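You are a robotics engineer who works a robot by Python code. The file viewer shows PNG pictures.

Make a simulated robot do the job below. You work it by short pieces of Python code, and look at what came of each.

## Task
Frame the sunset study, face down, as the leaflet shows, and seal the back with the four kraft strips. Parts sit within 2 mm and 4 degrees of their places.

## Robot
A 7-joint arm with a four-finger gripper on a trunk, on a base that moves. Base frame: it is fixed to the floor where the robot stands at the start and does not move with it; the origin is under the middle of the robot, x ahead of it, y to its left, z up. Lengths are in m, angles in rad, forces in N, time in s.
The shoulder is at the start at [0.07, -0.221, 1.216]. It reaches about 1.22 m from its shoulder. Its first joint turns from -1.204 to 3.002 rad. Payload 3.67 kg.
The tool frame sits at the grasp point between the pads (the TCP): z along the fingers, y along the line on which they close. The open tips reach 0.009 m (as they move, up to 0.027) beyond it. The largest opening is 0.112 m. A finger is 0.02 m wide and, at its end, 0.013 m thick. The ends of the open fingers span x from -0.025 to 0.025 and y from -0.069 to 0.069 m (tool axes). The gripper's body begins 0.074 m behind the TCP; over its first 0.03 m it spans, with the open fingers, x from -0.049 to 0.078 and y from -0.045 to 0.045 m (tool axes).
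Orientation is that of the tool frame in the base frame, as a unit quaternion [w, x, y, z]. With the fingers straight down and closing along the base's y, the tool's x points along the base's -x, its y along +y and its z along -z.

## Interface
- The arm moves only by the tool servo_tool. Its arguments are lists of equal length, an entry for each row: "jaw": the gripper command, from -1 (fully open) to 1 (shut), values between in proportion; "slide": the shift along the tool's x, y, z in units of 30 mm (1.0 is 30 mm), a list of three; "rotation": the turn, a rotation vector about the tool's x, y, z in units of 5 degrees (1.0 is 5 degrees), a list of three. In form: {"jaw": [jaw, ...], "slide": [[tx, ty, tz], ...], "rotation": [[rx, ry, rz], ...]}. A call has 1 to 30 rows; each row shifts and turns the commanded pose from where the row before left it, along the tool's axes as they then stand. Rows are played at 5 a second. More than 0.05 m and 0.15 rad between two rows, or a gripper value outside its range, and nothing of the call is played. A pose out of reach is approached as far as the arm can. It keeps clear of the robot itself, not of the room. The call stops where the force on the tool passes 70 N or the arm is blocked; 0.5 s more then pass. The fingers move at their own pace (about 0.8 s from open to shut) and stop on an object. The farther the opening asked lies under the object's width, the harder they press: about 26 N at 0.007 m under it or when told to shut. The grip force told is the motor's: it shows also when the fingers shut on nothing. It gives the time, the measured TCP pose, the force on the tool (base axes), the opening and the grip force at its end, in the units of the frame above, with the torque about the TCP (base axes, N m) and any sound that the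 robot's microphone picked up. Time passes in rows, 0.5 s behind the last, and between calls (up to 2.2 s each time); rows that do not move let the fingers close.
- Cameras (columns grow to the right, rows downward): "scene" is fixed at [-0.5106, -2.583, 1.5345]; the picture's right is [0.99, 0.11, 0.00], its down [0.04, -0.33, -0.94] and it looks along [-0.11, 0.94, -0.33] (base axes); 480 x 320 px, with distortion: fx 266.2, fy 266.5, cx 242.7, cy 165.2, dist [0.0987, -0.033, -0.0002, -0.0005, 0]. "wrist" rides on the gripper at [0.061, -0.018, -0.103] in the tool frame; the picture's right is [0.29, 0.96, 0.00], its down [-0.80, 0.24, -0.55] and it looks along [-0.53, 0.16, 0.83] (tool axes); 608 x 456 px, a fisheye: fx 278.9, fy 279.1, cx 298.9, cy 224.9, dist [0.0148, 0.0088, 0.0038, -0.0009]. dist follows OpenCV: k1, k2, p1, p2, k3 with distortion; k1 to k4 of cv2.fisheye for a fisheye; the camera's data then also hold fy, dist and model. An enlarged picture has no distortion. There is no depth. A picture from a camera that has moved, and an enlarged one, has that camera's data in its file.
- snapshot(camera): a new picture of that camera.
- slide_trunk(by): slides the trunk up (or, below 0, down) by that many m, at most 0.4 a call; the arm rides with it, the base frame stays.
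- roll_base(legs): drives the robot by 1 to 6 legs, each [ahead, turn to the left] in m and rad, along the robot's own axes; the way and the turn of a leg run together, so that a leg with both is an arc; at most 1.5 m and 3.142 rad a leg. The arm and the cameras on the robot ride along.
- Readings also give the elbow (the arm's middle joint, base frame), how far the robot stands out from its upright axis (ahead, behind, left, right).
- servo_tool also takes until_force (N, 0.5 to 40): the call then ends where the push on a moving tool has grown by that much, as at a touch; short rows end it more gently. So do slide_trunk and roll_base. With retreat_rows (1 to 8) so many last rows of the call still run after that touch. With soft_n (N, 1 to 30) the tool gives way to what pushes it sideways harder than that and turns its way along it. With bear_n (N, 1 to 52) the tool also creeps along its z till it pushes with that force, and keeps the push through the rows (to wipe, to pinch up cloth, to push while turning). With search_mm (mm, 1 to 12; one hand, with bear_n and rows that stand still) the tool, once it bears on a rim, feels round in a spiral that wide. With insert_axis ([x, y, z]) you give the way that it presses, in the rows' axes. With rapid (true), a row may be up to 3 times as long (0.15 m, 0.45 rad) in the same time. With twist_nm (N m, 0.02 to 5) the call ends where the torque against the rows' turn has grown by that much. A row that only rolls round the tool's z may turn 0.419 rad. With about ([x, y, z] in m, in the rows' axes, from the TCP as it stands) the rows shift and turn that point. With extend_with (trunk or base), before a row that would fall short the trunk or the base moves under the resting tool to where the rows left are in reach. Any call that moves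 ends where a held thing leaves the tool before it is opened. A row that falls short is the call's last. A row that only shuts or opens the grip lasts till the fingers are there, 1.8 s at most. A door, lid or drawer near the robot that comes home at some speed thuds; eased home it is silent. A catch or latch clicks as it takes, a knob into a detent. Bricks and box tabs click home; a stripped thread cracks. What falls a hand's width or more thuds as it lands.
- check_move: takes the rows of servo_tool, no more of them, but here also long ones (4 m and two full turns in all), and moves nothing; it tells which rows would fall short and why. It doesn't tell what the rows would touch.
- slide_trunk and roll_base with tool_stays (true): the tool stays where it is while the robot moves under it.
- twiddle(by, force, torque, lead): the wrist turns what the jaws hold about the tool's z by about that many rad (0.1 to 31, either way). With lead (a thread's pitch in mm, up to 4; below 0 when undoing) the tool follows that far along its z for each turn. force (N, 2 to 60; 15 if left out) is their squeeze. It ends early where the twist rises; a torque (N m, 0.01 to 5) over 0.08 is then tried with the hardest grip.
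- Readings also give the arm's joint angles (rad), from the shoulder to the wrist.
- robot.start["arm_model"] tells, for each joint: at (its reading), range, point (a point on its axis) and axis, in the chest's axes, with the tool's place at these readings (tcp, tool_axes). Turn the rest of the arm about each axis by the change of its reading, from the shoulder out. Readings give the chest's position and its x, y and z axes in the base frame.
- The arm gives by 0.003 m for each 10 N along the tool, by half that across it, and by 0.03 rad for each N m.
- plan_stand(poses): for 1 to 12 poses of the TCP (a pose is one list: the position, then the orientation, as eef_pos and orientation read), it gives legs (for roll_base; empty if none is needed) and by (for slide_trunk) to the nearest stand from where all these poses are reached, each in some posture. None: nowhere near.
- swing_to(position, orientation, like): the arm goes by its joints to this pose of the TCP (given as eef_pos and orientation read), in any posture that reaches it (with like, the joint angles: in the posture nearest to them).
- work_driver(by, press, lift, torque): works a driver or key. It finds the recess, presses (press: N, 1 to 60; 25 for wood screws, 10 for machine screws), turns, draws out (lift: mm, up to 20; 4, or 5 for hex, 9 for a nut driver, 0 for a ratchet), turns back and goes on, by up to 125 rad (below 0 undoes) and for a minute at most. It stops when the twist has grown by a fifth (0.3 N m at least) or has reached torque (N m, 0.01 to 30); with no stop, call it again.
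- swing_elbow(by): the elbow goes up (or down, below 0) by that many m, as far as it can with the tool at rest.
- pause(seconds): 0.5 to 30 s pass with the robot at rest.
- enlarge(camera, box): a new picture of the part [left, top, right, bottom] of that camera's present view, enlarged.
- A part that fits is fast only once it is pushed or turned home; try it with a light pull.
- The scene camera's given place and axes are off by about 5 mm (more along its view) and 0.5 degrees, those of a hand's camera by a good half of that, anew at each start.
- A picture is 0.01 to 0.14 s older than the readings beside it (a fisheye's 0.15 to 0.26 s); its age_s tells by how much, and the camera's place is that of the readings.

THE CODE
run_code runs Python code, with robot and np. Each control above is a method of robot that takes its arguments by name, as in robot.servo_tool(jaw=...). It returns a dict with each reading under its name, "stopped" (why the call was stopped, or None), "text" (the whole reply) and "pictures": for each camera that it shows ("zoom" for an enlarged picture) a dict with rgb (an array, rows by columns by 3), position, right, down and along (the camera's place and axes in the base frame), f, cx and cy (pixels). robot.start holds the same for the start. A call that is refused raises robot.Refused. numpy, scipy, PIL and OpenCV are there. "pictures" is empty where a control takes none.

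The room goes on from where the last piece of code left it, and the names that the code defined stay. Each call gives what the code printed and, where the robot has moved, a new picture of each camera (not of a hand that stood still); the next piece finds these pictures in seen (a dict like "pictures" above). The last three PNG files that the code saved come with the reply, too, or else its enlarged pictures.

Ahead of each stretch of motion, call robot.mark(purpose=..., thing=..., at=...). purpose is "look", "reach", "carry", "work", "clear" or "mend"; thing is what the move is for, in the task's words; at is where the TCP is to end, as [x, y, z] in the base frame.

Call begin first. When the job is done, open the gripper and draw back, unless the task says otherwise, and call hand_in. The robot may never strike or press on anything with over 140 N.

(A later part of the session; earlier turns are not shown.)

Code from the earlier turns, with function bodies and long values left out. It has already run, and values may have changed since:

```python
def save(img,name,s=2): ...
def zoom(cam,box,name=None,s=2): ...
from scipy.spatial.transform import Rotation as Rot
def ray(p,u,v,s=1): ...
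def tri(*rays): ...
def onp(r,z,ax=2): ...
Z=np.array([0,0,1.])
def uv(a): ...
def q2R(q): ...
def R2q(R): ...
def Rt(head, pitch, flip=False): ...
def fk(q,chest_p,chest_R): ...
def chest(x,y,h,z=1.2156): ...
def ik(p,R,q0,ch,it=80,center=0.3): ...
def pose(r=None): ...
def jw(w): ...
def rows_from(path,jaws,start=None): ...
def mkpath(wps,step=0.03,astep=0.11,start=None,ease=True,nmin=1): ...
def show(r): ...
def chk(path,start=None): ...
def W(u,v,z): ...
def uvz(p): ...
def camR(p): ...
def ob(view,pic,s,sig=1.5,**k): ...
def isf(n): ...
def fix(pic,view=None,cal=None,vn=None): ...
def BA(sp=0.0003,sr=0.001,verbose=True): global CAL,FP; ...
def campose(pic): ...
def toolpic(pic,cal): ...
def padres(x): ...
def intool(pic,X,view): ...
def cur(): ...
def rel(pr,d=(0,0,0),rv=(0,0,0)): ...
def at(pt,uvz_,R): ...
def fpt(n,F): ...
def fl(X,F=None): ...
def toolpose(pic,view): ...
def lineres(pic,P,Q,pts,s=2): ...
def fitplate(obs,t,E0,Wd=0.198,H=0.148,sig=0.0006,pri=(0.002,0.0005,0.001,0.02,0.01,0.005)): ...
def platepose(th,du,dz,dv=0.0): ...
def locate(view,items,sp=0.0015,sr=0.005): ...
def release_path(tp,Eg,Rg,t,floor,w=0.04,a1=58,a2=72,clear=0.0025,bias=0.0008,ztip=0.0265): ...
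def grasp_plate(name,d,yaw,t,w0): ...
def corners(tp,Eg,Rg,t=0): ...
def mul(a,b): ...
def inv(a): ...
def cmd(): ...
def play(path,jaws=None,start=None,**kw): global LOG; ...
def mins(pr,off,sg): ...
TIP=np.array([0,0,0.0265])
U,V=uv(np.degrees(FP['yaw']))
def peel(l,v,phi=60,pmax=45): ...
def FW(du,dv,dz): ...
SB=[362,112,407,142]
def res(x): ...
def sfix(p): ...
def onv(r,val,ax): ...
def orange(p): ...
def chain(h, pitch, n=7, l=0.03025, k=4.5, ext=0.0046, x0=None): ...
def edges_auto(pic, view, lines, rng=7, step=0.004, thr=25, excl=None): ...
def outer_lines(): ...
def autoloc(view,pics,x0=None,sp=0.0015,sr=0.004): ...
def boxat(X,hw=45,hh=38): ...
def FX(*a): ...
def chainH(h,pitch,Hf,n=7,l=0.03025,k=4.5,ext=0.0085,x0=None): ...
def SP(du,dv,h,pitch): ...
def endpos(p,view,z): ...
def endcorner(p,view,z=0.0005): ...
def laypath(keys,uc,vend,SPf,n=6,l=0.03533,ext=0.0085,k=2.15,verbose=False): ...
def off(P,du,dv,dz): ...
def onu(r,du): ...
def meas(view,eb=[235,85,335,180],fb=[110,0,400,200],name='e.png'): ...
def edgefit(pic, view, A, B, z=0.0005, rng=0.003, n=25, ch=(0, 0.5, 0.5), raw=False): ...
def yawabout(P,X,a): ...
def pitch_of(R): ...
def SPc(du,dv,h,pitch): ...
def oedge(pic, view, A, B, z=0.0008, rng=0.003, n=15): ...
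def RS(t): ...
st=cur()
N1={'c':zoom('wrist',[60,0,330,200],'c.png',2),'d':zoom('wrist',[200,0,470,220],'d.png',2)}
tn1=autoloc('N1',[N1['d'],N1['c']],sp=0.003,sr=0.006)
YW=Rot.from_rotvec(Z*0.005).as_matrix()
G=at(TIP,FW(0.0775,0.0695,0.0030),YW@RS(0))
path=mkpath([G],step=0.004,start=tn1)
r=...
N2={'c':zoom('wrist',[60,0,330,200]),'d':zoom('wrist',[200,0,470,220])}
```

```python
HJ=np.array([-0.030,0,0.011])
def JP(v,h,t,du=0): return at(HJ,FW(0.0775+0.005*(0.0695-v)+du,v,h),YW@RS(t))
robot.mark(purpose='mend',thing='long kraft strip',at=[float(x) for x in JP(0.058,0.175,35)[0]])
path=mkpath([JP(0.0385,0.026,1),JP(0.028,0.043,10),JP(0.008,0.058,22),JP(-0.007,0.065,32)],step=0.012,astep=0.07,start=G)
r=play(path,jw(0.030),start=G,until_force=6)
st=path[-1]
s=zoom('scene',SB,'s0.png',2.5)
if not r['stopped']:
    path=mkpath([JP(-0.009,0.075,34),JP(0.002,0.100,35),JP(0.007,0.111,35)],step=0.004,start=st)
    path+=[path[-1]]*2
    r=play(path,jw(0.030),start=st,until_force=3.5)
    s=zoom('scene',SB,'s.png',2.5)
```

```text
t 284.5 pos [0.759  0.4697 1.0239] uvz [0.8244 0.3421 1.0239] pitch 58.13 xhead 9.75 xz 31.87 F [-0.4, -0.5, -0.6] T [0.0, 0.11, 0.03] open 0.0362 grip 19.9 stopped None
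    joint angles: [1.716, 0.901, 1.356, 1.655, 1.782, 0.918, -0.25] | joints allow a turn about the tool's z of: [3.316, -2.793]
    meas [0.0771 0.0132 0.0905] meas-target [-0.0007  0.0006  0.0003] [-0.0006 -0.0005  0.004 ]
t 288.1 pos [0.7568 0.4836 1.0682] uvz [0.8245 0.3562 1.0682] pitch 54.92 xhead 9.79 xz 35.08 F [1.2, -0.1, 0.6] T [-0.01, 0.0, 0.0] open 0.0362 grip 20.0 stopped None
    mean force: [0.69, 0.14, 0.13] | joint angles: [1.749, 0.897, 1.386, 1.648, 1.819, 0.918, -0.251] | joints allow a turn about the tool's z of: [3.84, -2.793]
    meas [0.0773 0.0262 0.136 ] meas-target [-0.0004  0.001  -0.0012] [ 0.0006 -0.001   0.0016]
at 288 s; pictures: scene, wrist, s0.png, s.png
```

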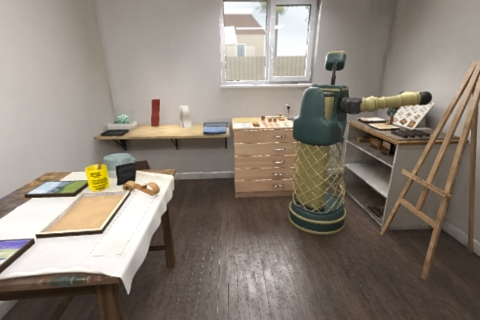

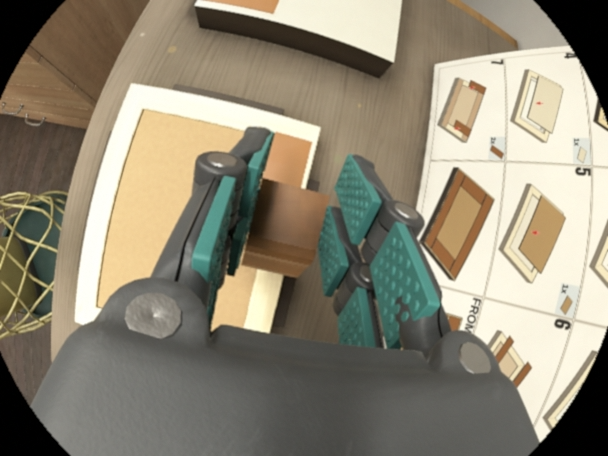

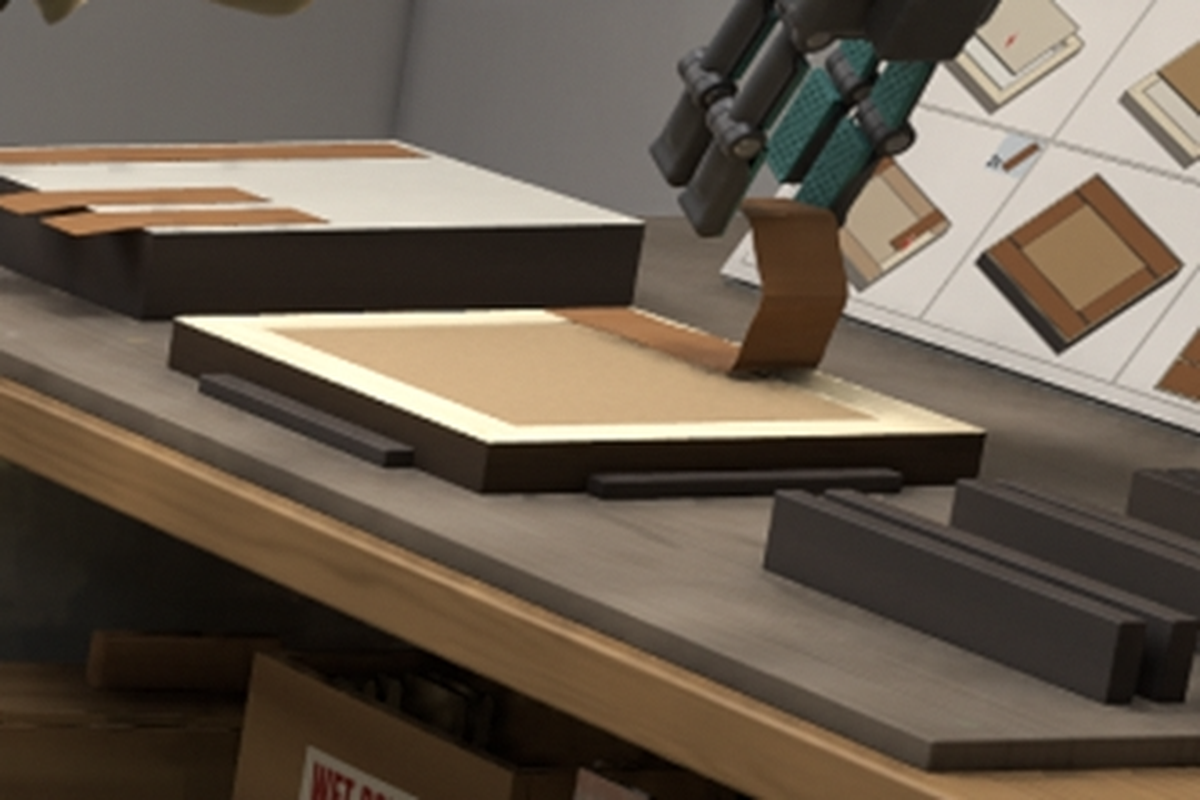

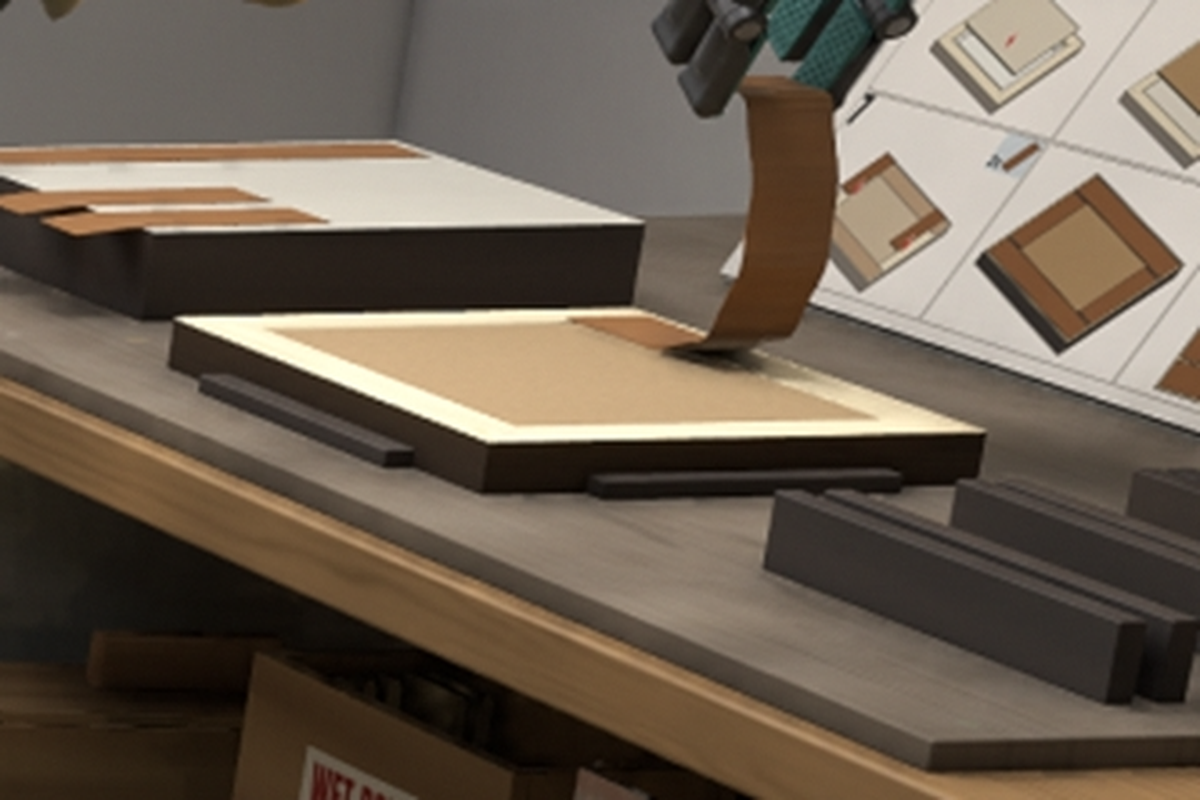

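```python
def measN(view,X=(0.078,0.11)):
    N={'c':zoom('wrist',[80,50,350,300]),'e':zoom('wrist',boxat(FX(X[0],X[1],0),45,45),'e.png',2)}
    t=autoloc(view,[N['c']],sp=0.003,sr=0.006);print('J1t',fl(t[0]+t[1]@HJ),'y axis',uvz(t[1][:,1]),'cam',fl(fix(N['e'],view)['position']))
    return N,t
N3,tn3=measN('N3');save(N3['c']['rgb'],'c.png',2)
print(oedge(N3['e'],'N3',(0.066,0.115),(0.092,0.115),rng=0.01,n=5).round(4)[:,:2].T)
```

```text
autoloc [('o_nl__o_nh', 59, 59, -0.01), ('o_fl__o_fh', 28, 28, -0.05), ('o_nh__o_fh', 49, 49, -0.03)]
 true-meas [ 0.0006 -0.0009 -0.001 ] [-0.0017 -0.0024 -0.0002] tip [0.0779 0.0405 0.1132] x axis [-0.0072  0.8198  0.5727]
J1t [0.0781 0.007  0.1088] y axis [1.     0.0064 0.0034] cam [0.0601 0.0171 0.2502]
[[0.066  0.0725 0.079  0.0855 0.092 ]
 [0.1068 0.1068 0.107  0.107  0.107 ]]
at 288 s; pictures: e.png, c.png
```

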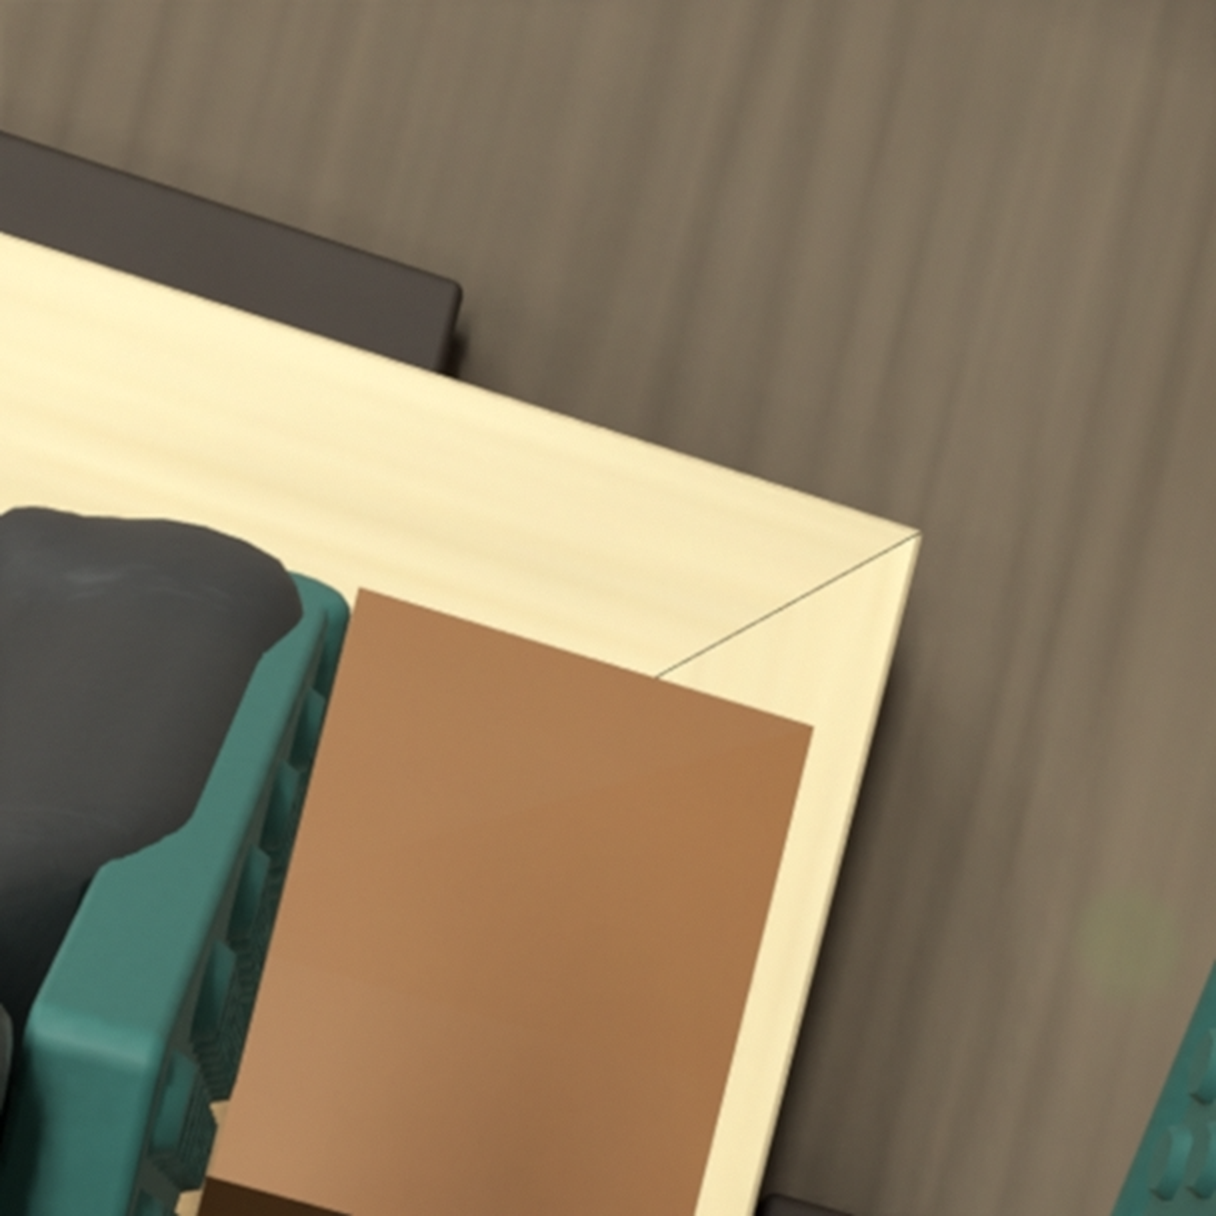

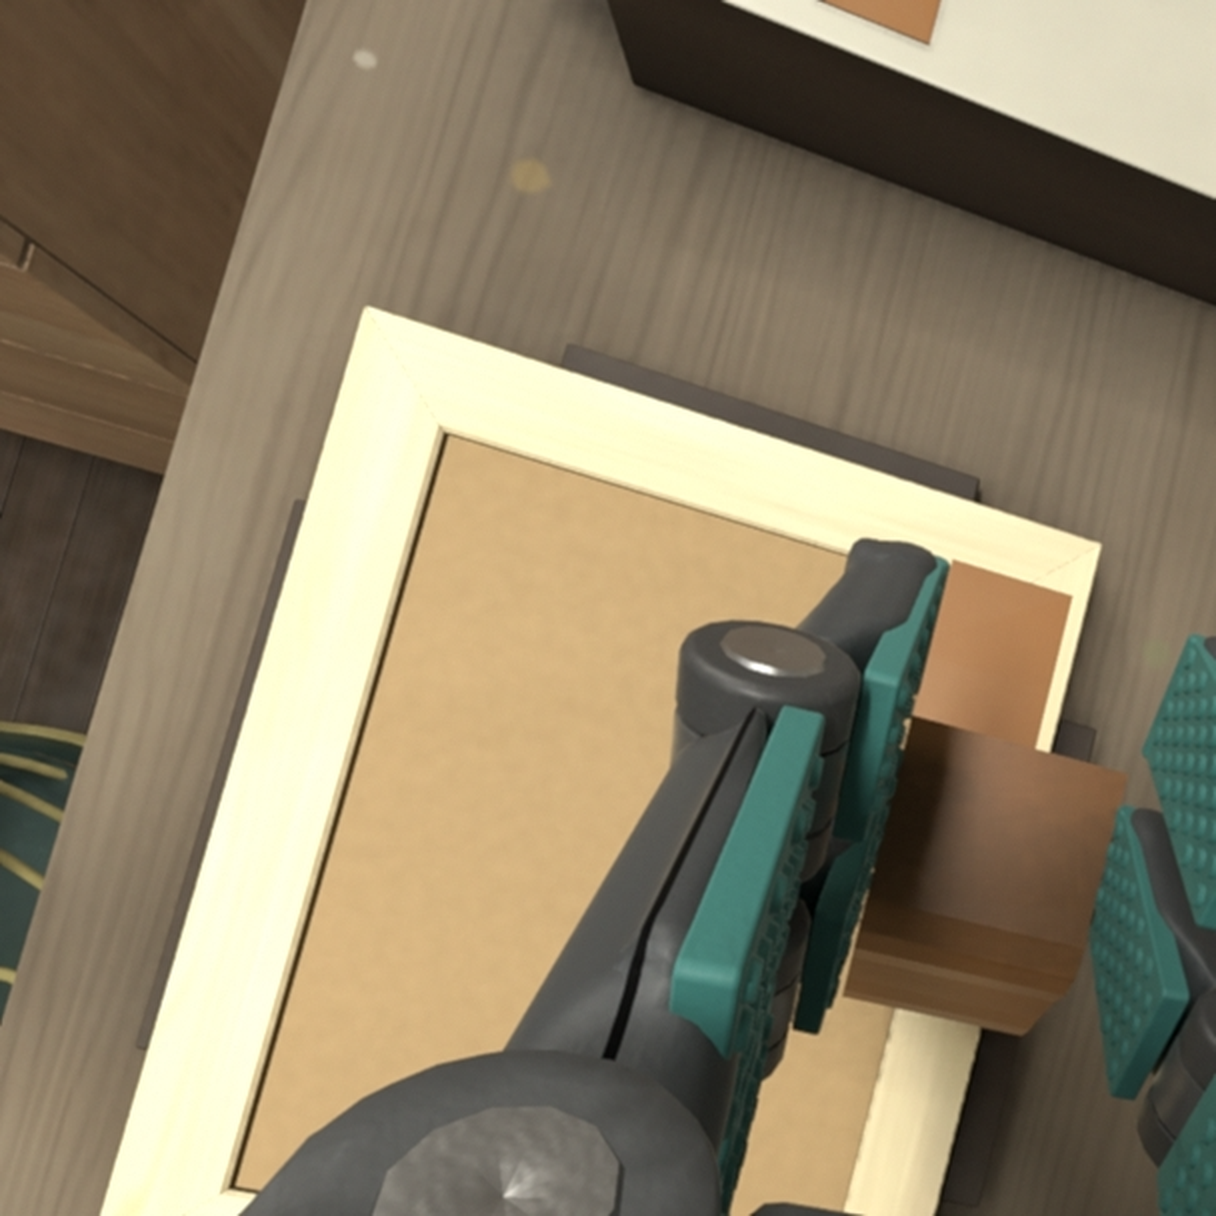

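```python
st=path[-1]
path=mkpath([JP(0.035,0.138,35),JP(0.068,0.172,35),JP(0.076,0.184,35)],step=0.007,start=st)
path+=[path[-1]]*2
r=play(path,jw(0.030),start=st,until_force=5)
s=zoom('scene',[372,100,402,130],'s.png',2.5)
N4,tn4=measN('N4')
s=zoom('scene',[376,117,394,129],'s2.png',2.5)
```

```text
t 293.0 pos [0.746  0.55   1.1416] uvz [0.8244 0.4235 1.1416] pitch 54.92 xhead 9.79 xz 35.08 F [1.1, 0.0, 0.0] T [0.01, 0.0, 0.02] open 0.0362 grip 20.5 stopped None
    mean force: [0.12, 0.03, 0.0] | joint angles: [1.813, 0.761, 1.415, 1.518, 1.873, 0.993, -0.23] | joints allow a turn about the tool's z of: [3.665, -2.793]
    meas [0.0757 0.0944 0.2095] meas-target [-0.0017  0.0002 -0.0007] [ 0.0015 -0.0022  0.0024]
autoloc [('o_nl__o_nh', 44, 44, -0.04), ('o_fl__o_fh', 19, 19, 0.07), ('o_nh__o_fh', 19, 19, -0.07)]
 true-meas [ 0.0016 -0.0008 -0.0009] [-0.0016 -0.0023 -0.0011] tip [0.0773 0.1088 0.1869] x axis [-0.0077  0.8192  0.5735]
J1t [0.0775 0.0753 0.1824] y axis [1.     0.0063 0.0044] cam [0.0594 0.0853 0.3239]
at 293 s; pictures: scene, wrist, s.png, e.png, s2.png
```

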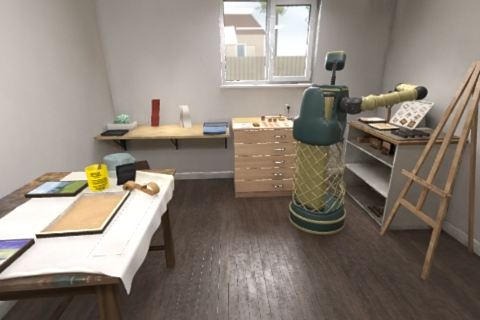

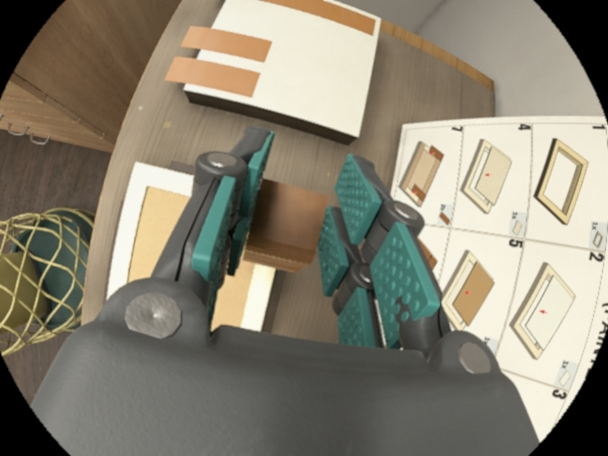

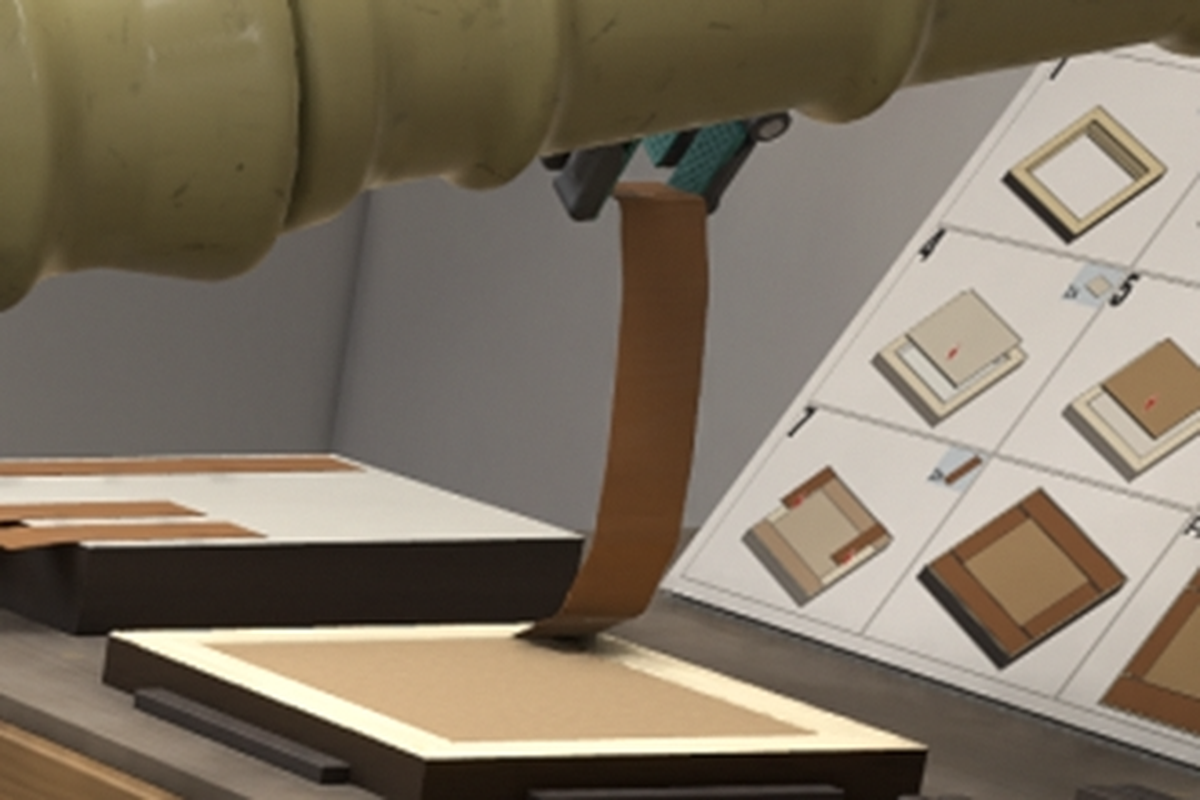

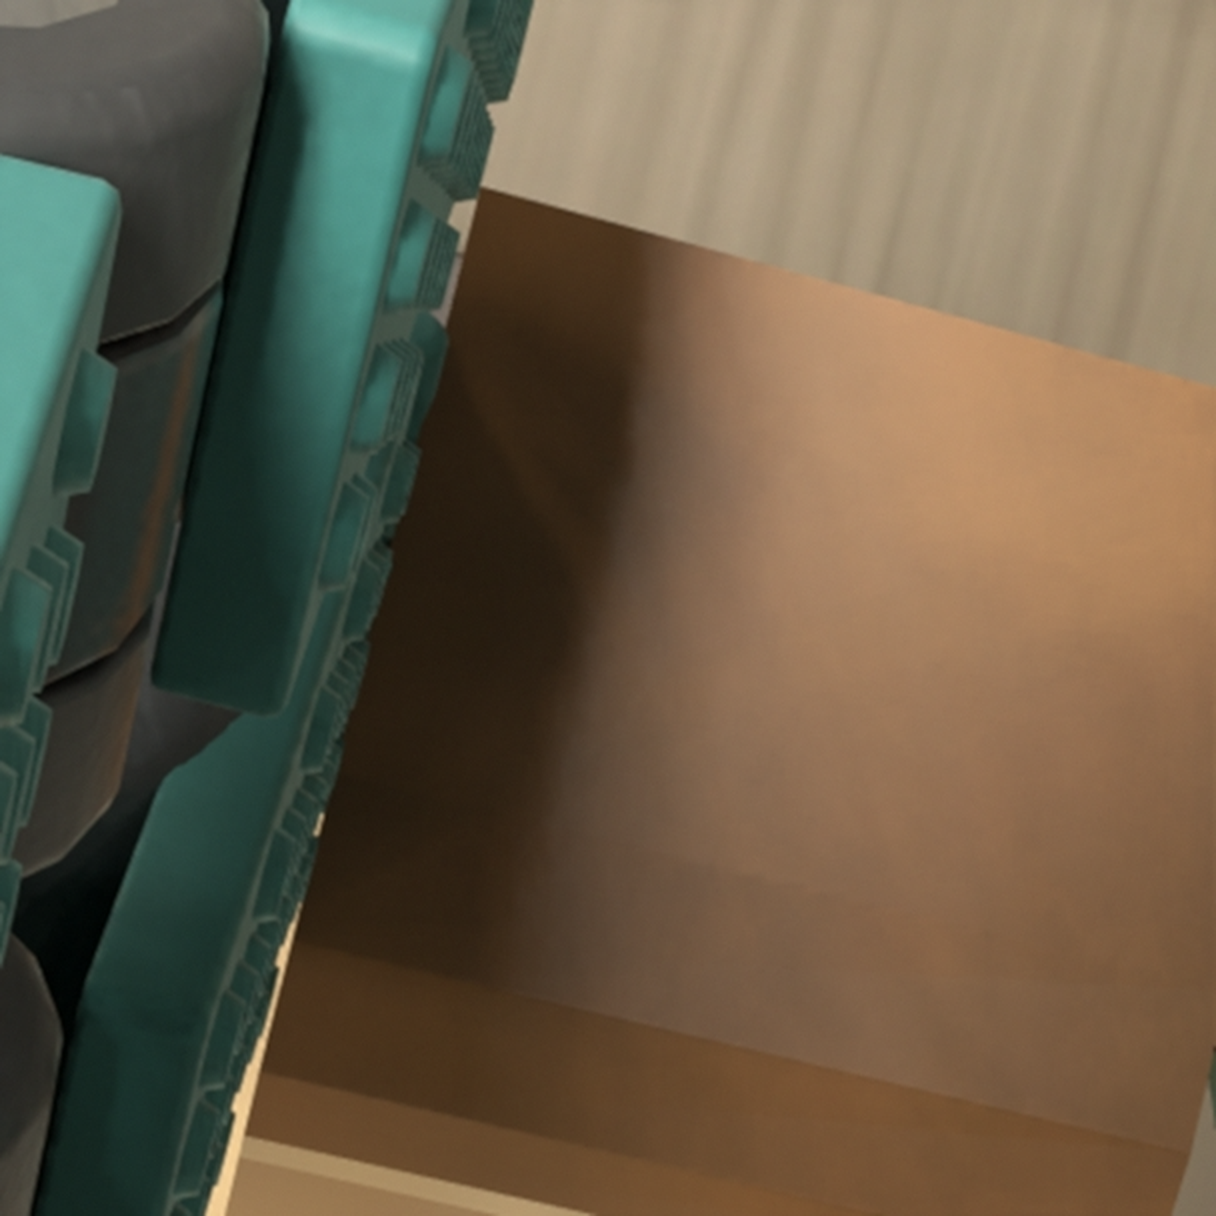

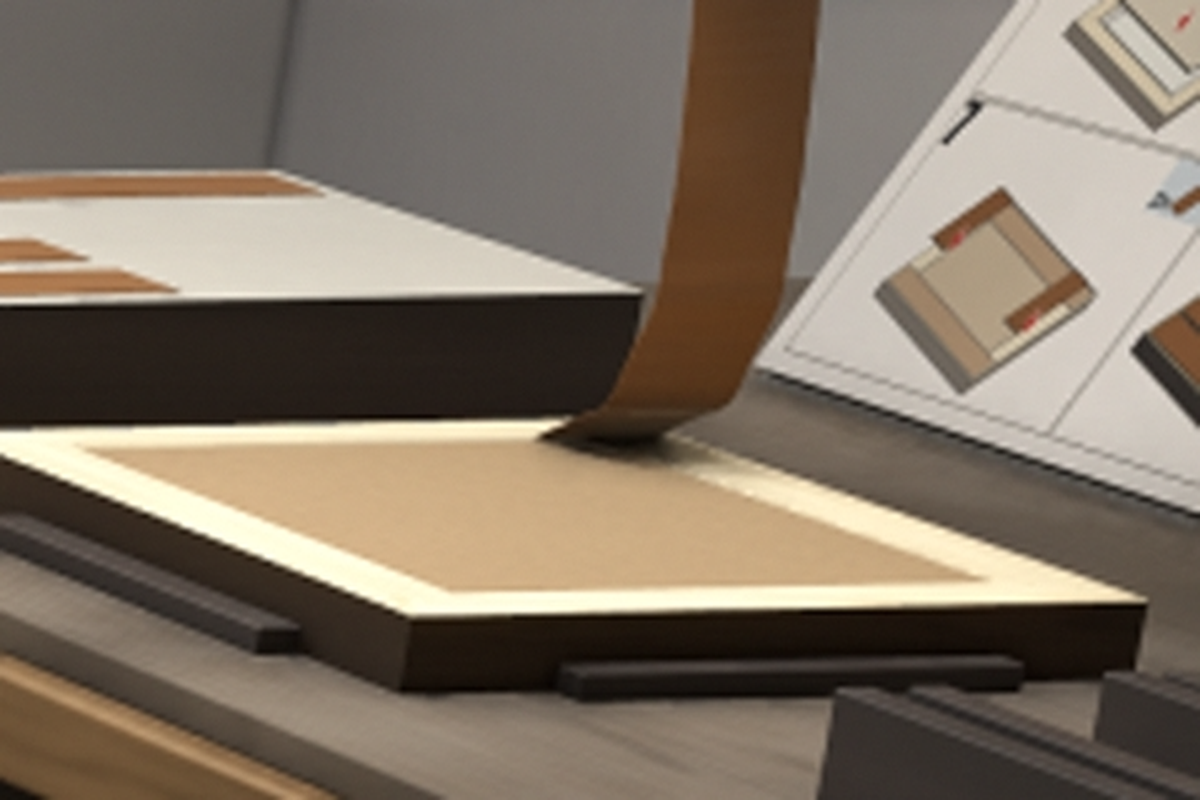

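```python
def ch(h,p,H,x0=None,n=6,l=0.03533,k=2.15,ext=0.0):
    a,sp,N=chainH(h,p,H,n=n,l=l,k=k,ext=ext,x0=x0);return a,sp,N
for p in (177,167):
    a,sp,N=ch(0.3,p,0);print(p,'hang',np.degrees(a).round(0),round(sp,4),round(0.03533*np.sin(a).sum(),4))
for h in (0.208,0.205,0.2,0.195,0.19,0.1824,0.175,0.17,0.165,0.16,0.155,0.15):
    out=[]
    for H in (-0.6,-0.4,-0.2,0,0.5,1.0):
        a,sp,N=ch(h,177,H,x0=np.radians([110,95,85,70,45,20]));out.append('%6.3f %3.0f %5.2f'%(sp,np.degrees(a[-1]),H/N))
    print('%.3f'%h,' | '.join(out))
```

```text
177 hang [111.  95.  92.  91.  90.  90.] -0.0175 0.2096
167 hang [108.  95.  91.  91.  90.  90.] -0.0155 0.2101
0.208 -0.072 120 485106.87 | -0.055 111 592635.60 | -0.037 101 -257654.37 | -0.031  98  0.00 |  0.029  65 2480722.39 |  0.065  46 1854104.10
0.205 -0.072 120 4879212.71 | -0.055 111 -696343.04 | -0.049 109 -0.38 |  0.004  68  0.00 |  0.029  65 -345174.60 |  0.065  46 -858169.41
0.200 -0.072 120 1254654.37 | -0.066 118 -1.17 |  0.000  59 -0.10 |  0.019  56  0.00 |  0.039  57  1.40 |  0.065  46 901874.28
0.195 -0.078 124 -3.09 | -0.077 126 -0.67 |  0.015  48 -0.11 |  0.029  47  0.00 |  0.048  49  0.85 |  0.065  46 -4418708.32
0.190 -0.088 131 -1.43 |  0.005  42 -0.19 |  0.024  40 -0.12 |  0.036  40  0.00 |  0.055  42  0.68 |  0.066  45 21.17
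0.182 -0.010  36 -0.24 |  0.020  30 -0.20 |  0.035  30 -0.12 |  0.046  31  0.00 |  0.065  34  0.55 |  0.076  37  2.88
0.175  0.012  22 -0.28 |  0.030  21 -0.21 |  0.043  21 -0.12 |  0.053  22  0.00 |  0.072  26  0.49 |  0.084  29  1.78
0.170  0.020  16 -0.29 |  0.036  16 -0.22 |  0.048  16 -0.12 |  0.058  17  0.00 |  0.076  21  0.45 |  0.089  25  1.46
0.165  0.026  10 -0.30 |  0.040  10 -0.22 |  0.052  11 -0.12 |  0.062  13  0.00 |  0.080  17  0.43 |  0.093  21  1.26
0.160  0.031   5 -0.30 |  0.044   5 -0.22 |  0.056   7 -0.12 |  0.065   8  0.00 |  0.083  12  0.41 |  0.096  16  1.12
0.155  0.035   0 -0.30 |  0.048   1 -0.22 |  0.059   2 -0.12 |  0.068   4  0.00 |  0.087   8  0.39 |  0.100  13  1.02
0.150  0.040   0 -0.26 |  0.053   0 -0.19 |  0.063  -0 -0.11 |  0.071   0  0.00 |  0.089   4  0.37 |  0.103   9  0.94
at 293 s; pictures: none, as the robot has not moved
```

```python
RL=Rot.from_rotvec(-V*0.003).as_matrix()
def JQ(u,v,h,t=35): return at(HJ,FW(u,v,h),RL@RS(t))
print(uvz(JQ(0,0,0)[1][:,1]))
pts=[(0.0775,0.0753,0.185),(0.0775,0.077,0.191),(0.0775,0.084,0.196),(0.0775,0.093,0.2),(0.0775,0.102,0.2035),(0.0775,0.110,0.2068),(0.0775,0.1185,0.2105),(0.074,0.127,0.2145),(0.068,0.136,0.2165),(0.061,0.1445,0.2165),(0.056,0.153,0.215),(0.054,0.153,0.211),(0.054,0.153,0.206),(0.054,0.153,0.2035),(0.054,0.153,0.2035)]
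path=[JQ(*p) for p in pts]
robot.mark(purpose='mend',thing='long kraft strip',at=[float(x) for x in path[-1][0]])
chk(path,tn4)
r=play(path,jw(0.030),start=tn4)
s=zoom('scene',[372,115,392,128],'s2.png',2.5)
```

```text
[ 1.    -0.     0.003]
15 rows: every row is in reach
t 296.5 pos [0.7086 0.6241 1.1643] uvz [0.7994 0.5026 1.1643] pitch 55.01 xhead 9.28 xz 34.99 F [-0.2, -0.1, 0.9] T [-0.03, -0.01, -0.02] open 0.0362 grip 20.4 stopped None
    joint angles: [1.822, 0.618, 1.428, 1.417, 1.866, 1.0, -0.166] | joints allow a turn about the tool's z of: [3.665, -2.793]
    meas [0.053  0.1736 0.2327] meas-target [-0.0009  0.0023  0.003 ] [ 0.0015  0.0018 -0.0009]
at 296 s; pictures: scene, wrist, s2.png
```

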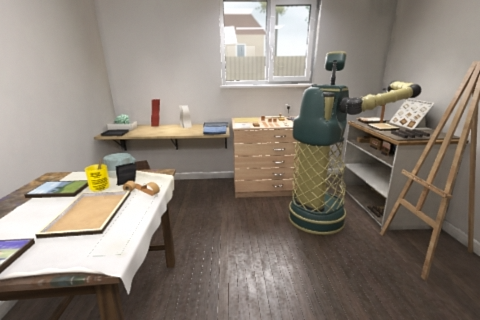

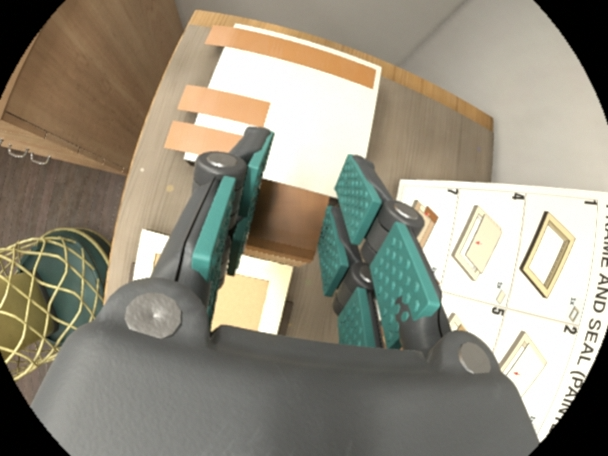

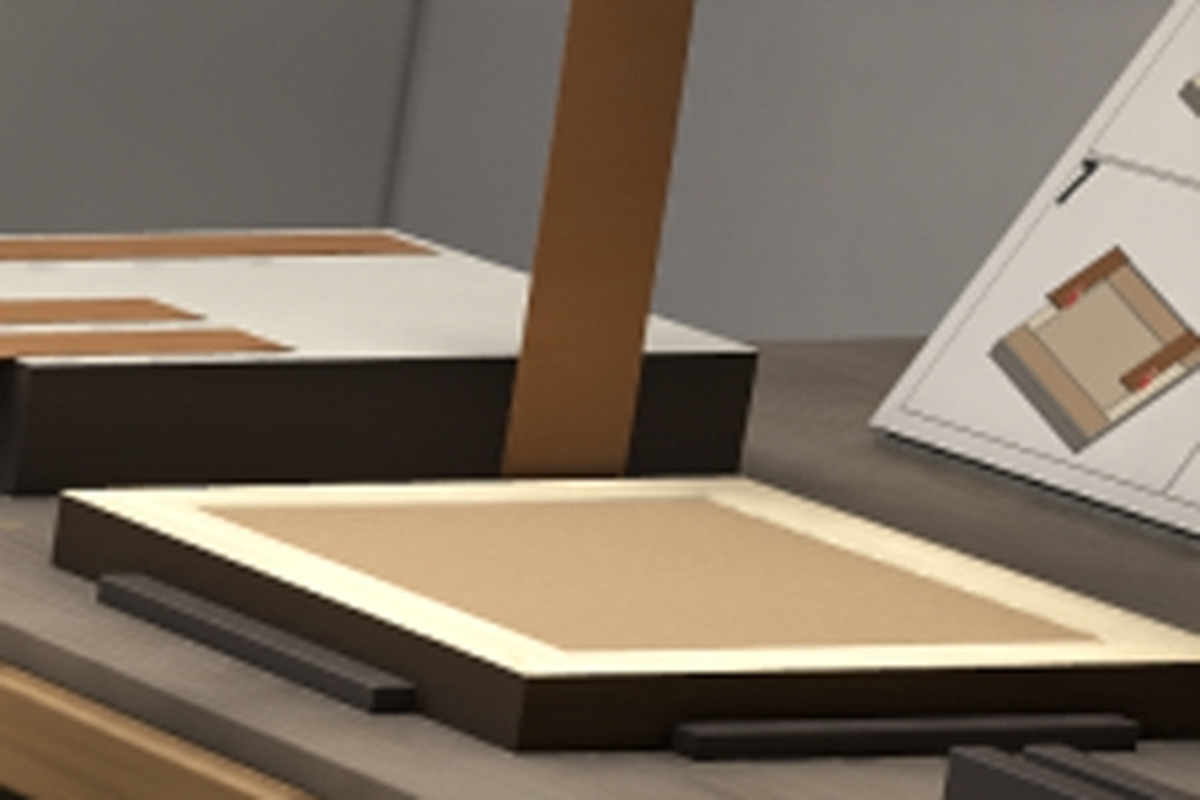

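```python
st=path[-1]
pts=[(0.153,0.2015),(0.151,0.199),(0.146,0.1985),(0.138,0.1985),(0.129,0.1982),(0.120,0.1976),(0.109,0.196),(0.098,0.1935),(0.0895,0.190),(0.082,0.1856),(0.075,0.181),(0.066,0.174),(0.060,0.1674),(0.058,0.161),(0.059,0.157),(0.0595,0.156)]
ts=np.linspace(35,30,len(pts))
path=[JQ(0.054,v_,h_,t_) for (v_,h_),t_ in zip(pts,ts)];path+=[path[-1]]*2
r=play(path,jw(0.030),start=st)
N5,tn5=measN('N5',(0.06,0.12))
s=zoom('scene',[372,115,392,128],'s2.png',2.5)
```

```text
t 300.1 pos [0.7249 0.5328 1.1134] uvz [0.8008 0.4099 1.1134] pitch 59.81 xhead 9.12 xz 30.19 F [0.0, 0.2, 0.2] T [0.0, -0.01, 0.03] open 0.0362 grip 19.9 stopped None
    mean force: [0.1, -0.47, -0.2] | joint angles: [1.829, 0.764, 1.37, 1.58, 1.838, 1.031, -0.161] | joints allow a turn about the tool's z of: [3.665, -2.793]
    meas [0.0524 0.0803 0.1814] meas-target [-0.0015  0.0004  0.0009] [-0.0018  0.0064  0.0019]
autoloc [('o_nl__o_nh', 44, 44, -0.04), ('o_fl__o_fh', 23, 23, -0.03), ('o_nh__o_fh', 29, 29, 0.07)]
 true-meas [ 0.002  -0.0008 -0.0012] [ 0.     -0.0024 -0.0023] tip [0.0544 0.0927 0.1572] x axis [0.0009 0.8669 0.4984]
J1t [0.0544 0.059  0.1557] y axis [ 1.     -0.0004 -0.001 ] cam [0.0371 0.0816 0.2958]
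at 300 s; pictures: scene, wrist, e.png, s2.png
```

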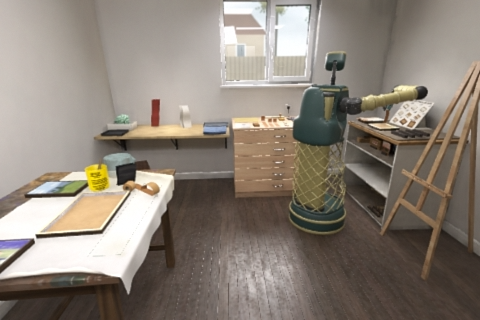

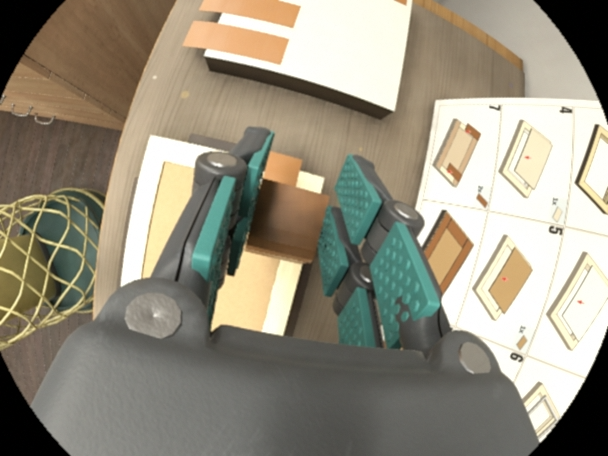

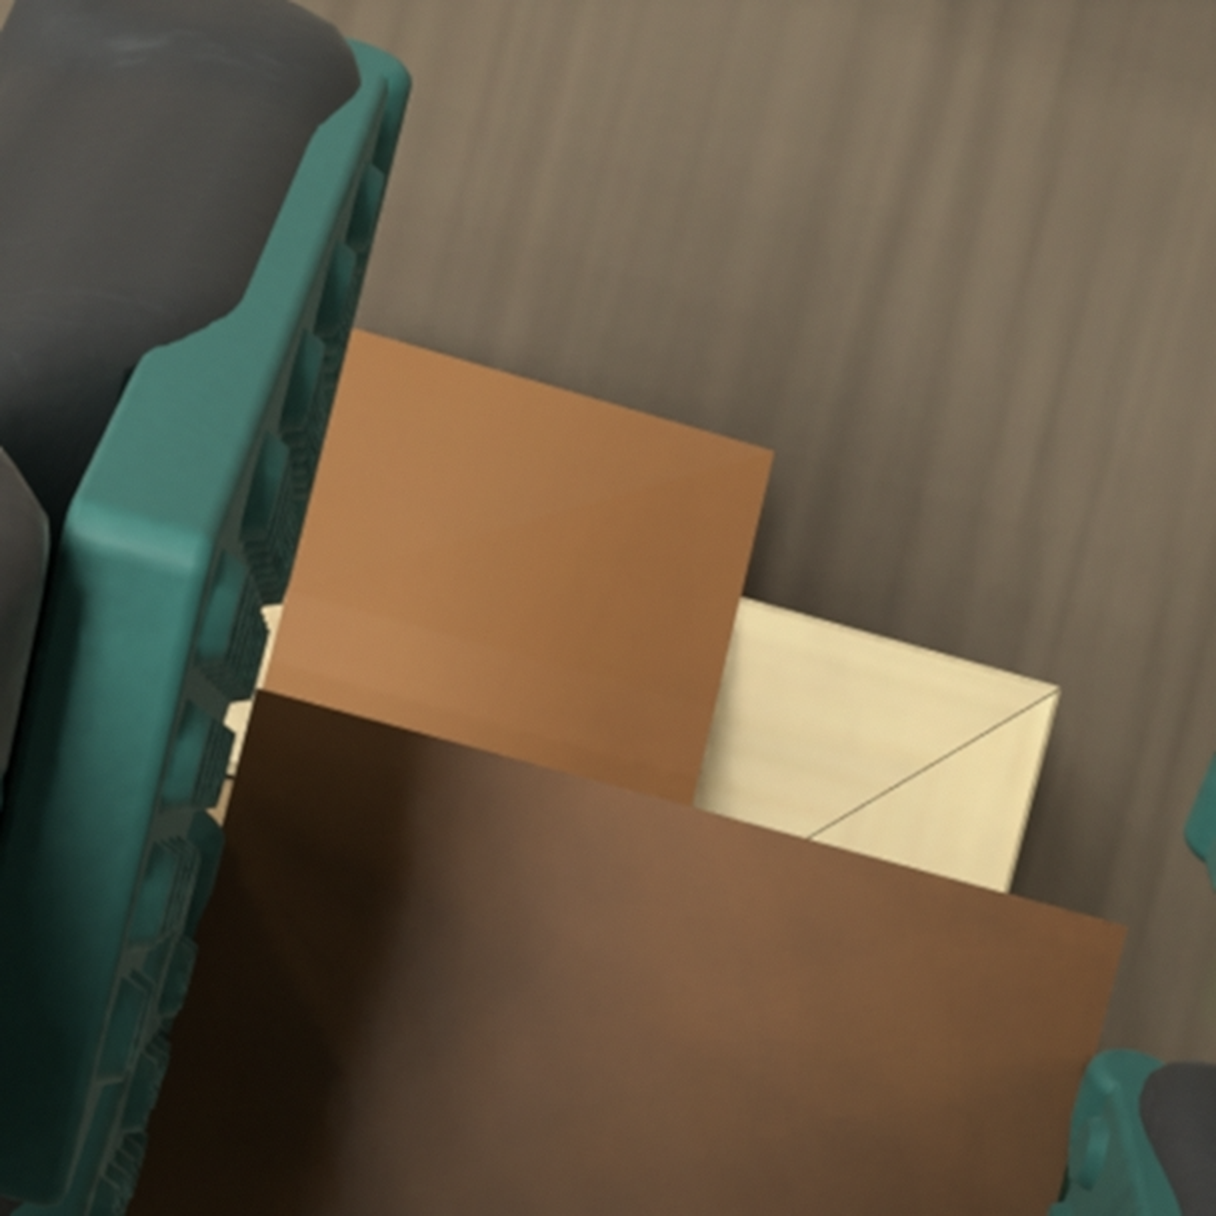

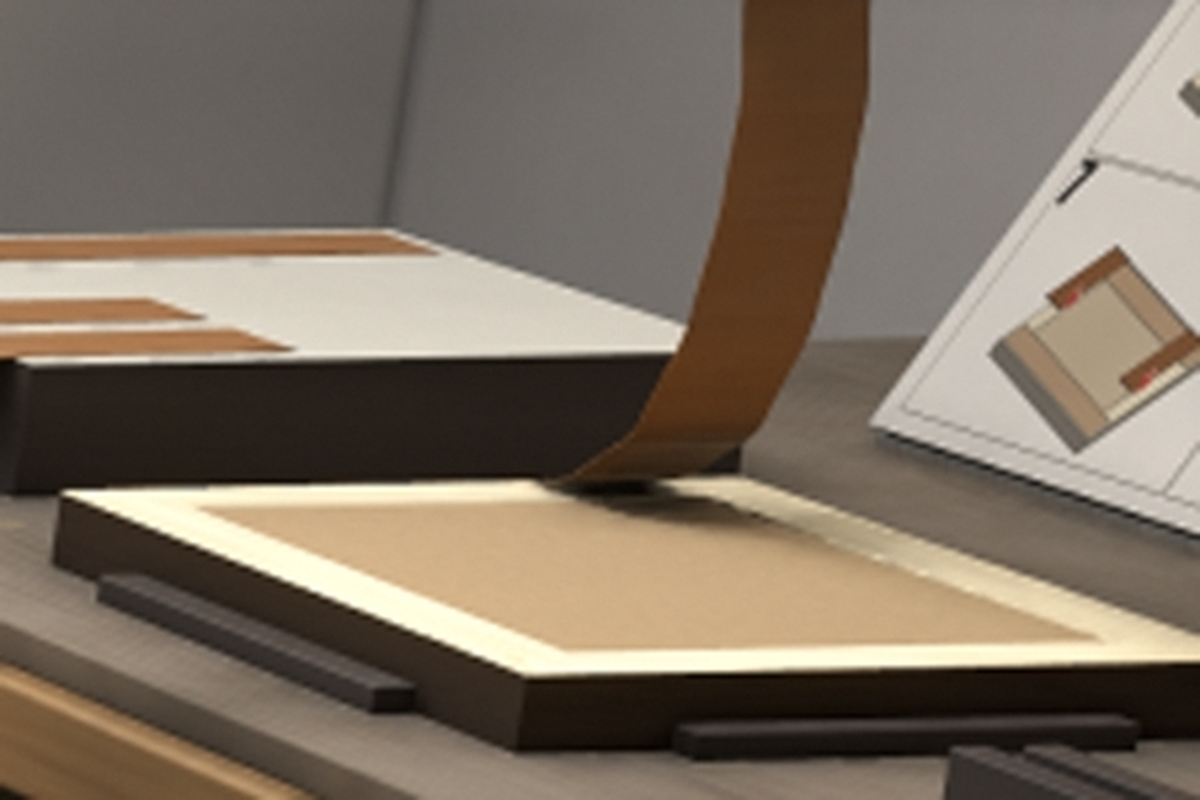

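```python
def endN(N,view,uc,v0=0.125,rng=0.016,z=0.0005):
    e=oedge(N['e'],view,(uc-0.012,v0),(uc+0.014,v0),rng=rng,n=5,z=z);ve=np.median(e[:,1])
    e=oedge(N['e'],view,(uc-0.014,ve),(uc+0.014,ve),rng=0.0015,n=29,z=z);pf=np.polyfit(e[:,0]-uc,e[:,1],1)
    q=oedge(N['e'],view,(uc+0.018,ve-0.009),(uc+0.018,ve-0.002),rng=0.004,n=7,z=z)
    print('END v %.4f yaw %.4f  u centre %.4f'%(pf[1],pf[0],np.median(q[:,0])-0.018));return pf[1],pf[0],np.median(q[:,0])-0.018
endN(N5,'N5',0.054,0.133,0.01,-0.002)
st=path[-1]
pts=[(0.054,0.057,0.156),(0.054,0.050,0.1555),(0.0545,0.043,0.155),(0.057,0.039,0.1545),(0.061,0.0365,0.154),(0.0645,0.0352,0.154),(0.066,0.035,0.154)]
path=[JQ(*p,30) for p in pts];path+=[path[-1]]*2
r=play(path,jw(0.030),start=st)
N6,tn6=measN('N6',(0.07,0.12));endN(N6,'N6',0.066,0.125,0.012)
s=zoom('scene',[372,115,392,128],'s2.png',2.5)
```

```text
END v 0.1375 yaw -0.0034  u centre 0.0541
t 302.0 pos [0.7391 0.5107 1.1139] uvz [0.8113 0.3858 1.1139] pitch 59.90 xhead 9.18 xz 30.10 F [-0.7, 0.5, 0.7] T [0.0, 0.04, 0.03] open 0.0362 grip 19.8 stopped None
    mean force: [-0.9, -0.55, 0.15] | joint angles: [1.831, 0.806, 1.368, 1.592, 1.847, 1.038, -0.192] | joints allow a turn about the tool's z of: [3.665, -2.793]
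    meas [0.0643 0.0563 0.1804] meas-target [-0.0017  0.0009  0.0019] [0.0006 0.0058 0.0017]
autoloc [('o_nl__o_nh', 54, 54, -0.0), ('o_fl__o_fh', 31, 31, -0.04), ('o_nh__o_fh', 41, 41, 0.0)]
 true-meas [ 0.001  -0.001  -0.0016] [-0.0023 -0.0016 -0.0014] tip [0.0652 0.0685 0.1558] x axis [0.0003 0.8669 0.4986]
J1t [0.0652 0.0348 0.1543] y axis [ 1.      0.0003 -0.0012] cam [0.0479 0.0574 0.2944]
END v 0.1138 yaw -0.0040  u centre 0.0644
at 302 s; pictures: scene, wrist, e.png, s2.png
```

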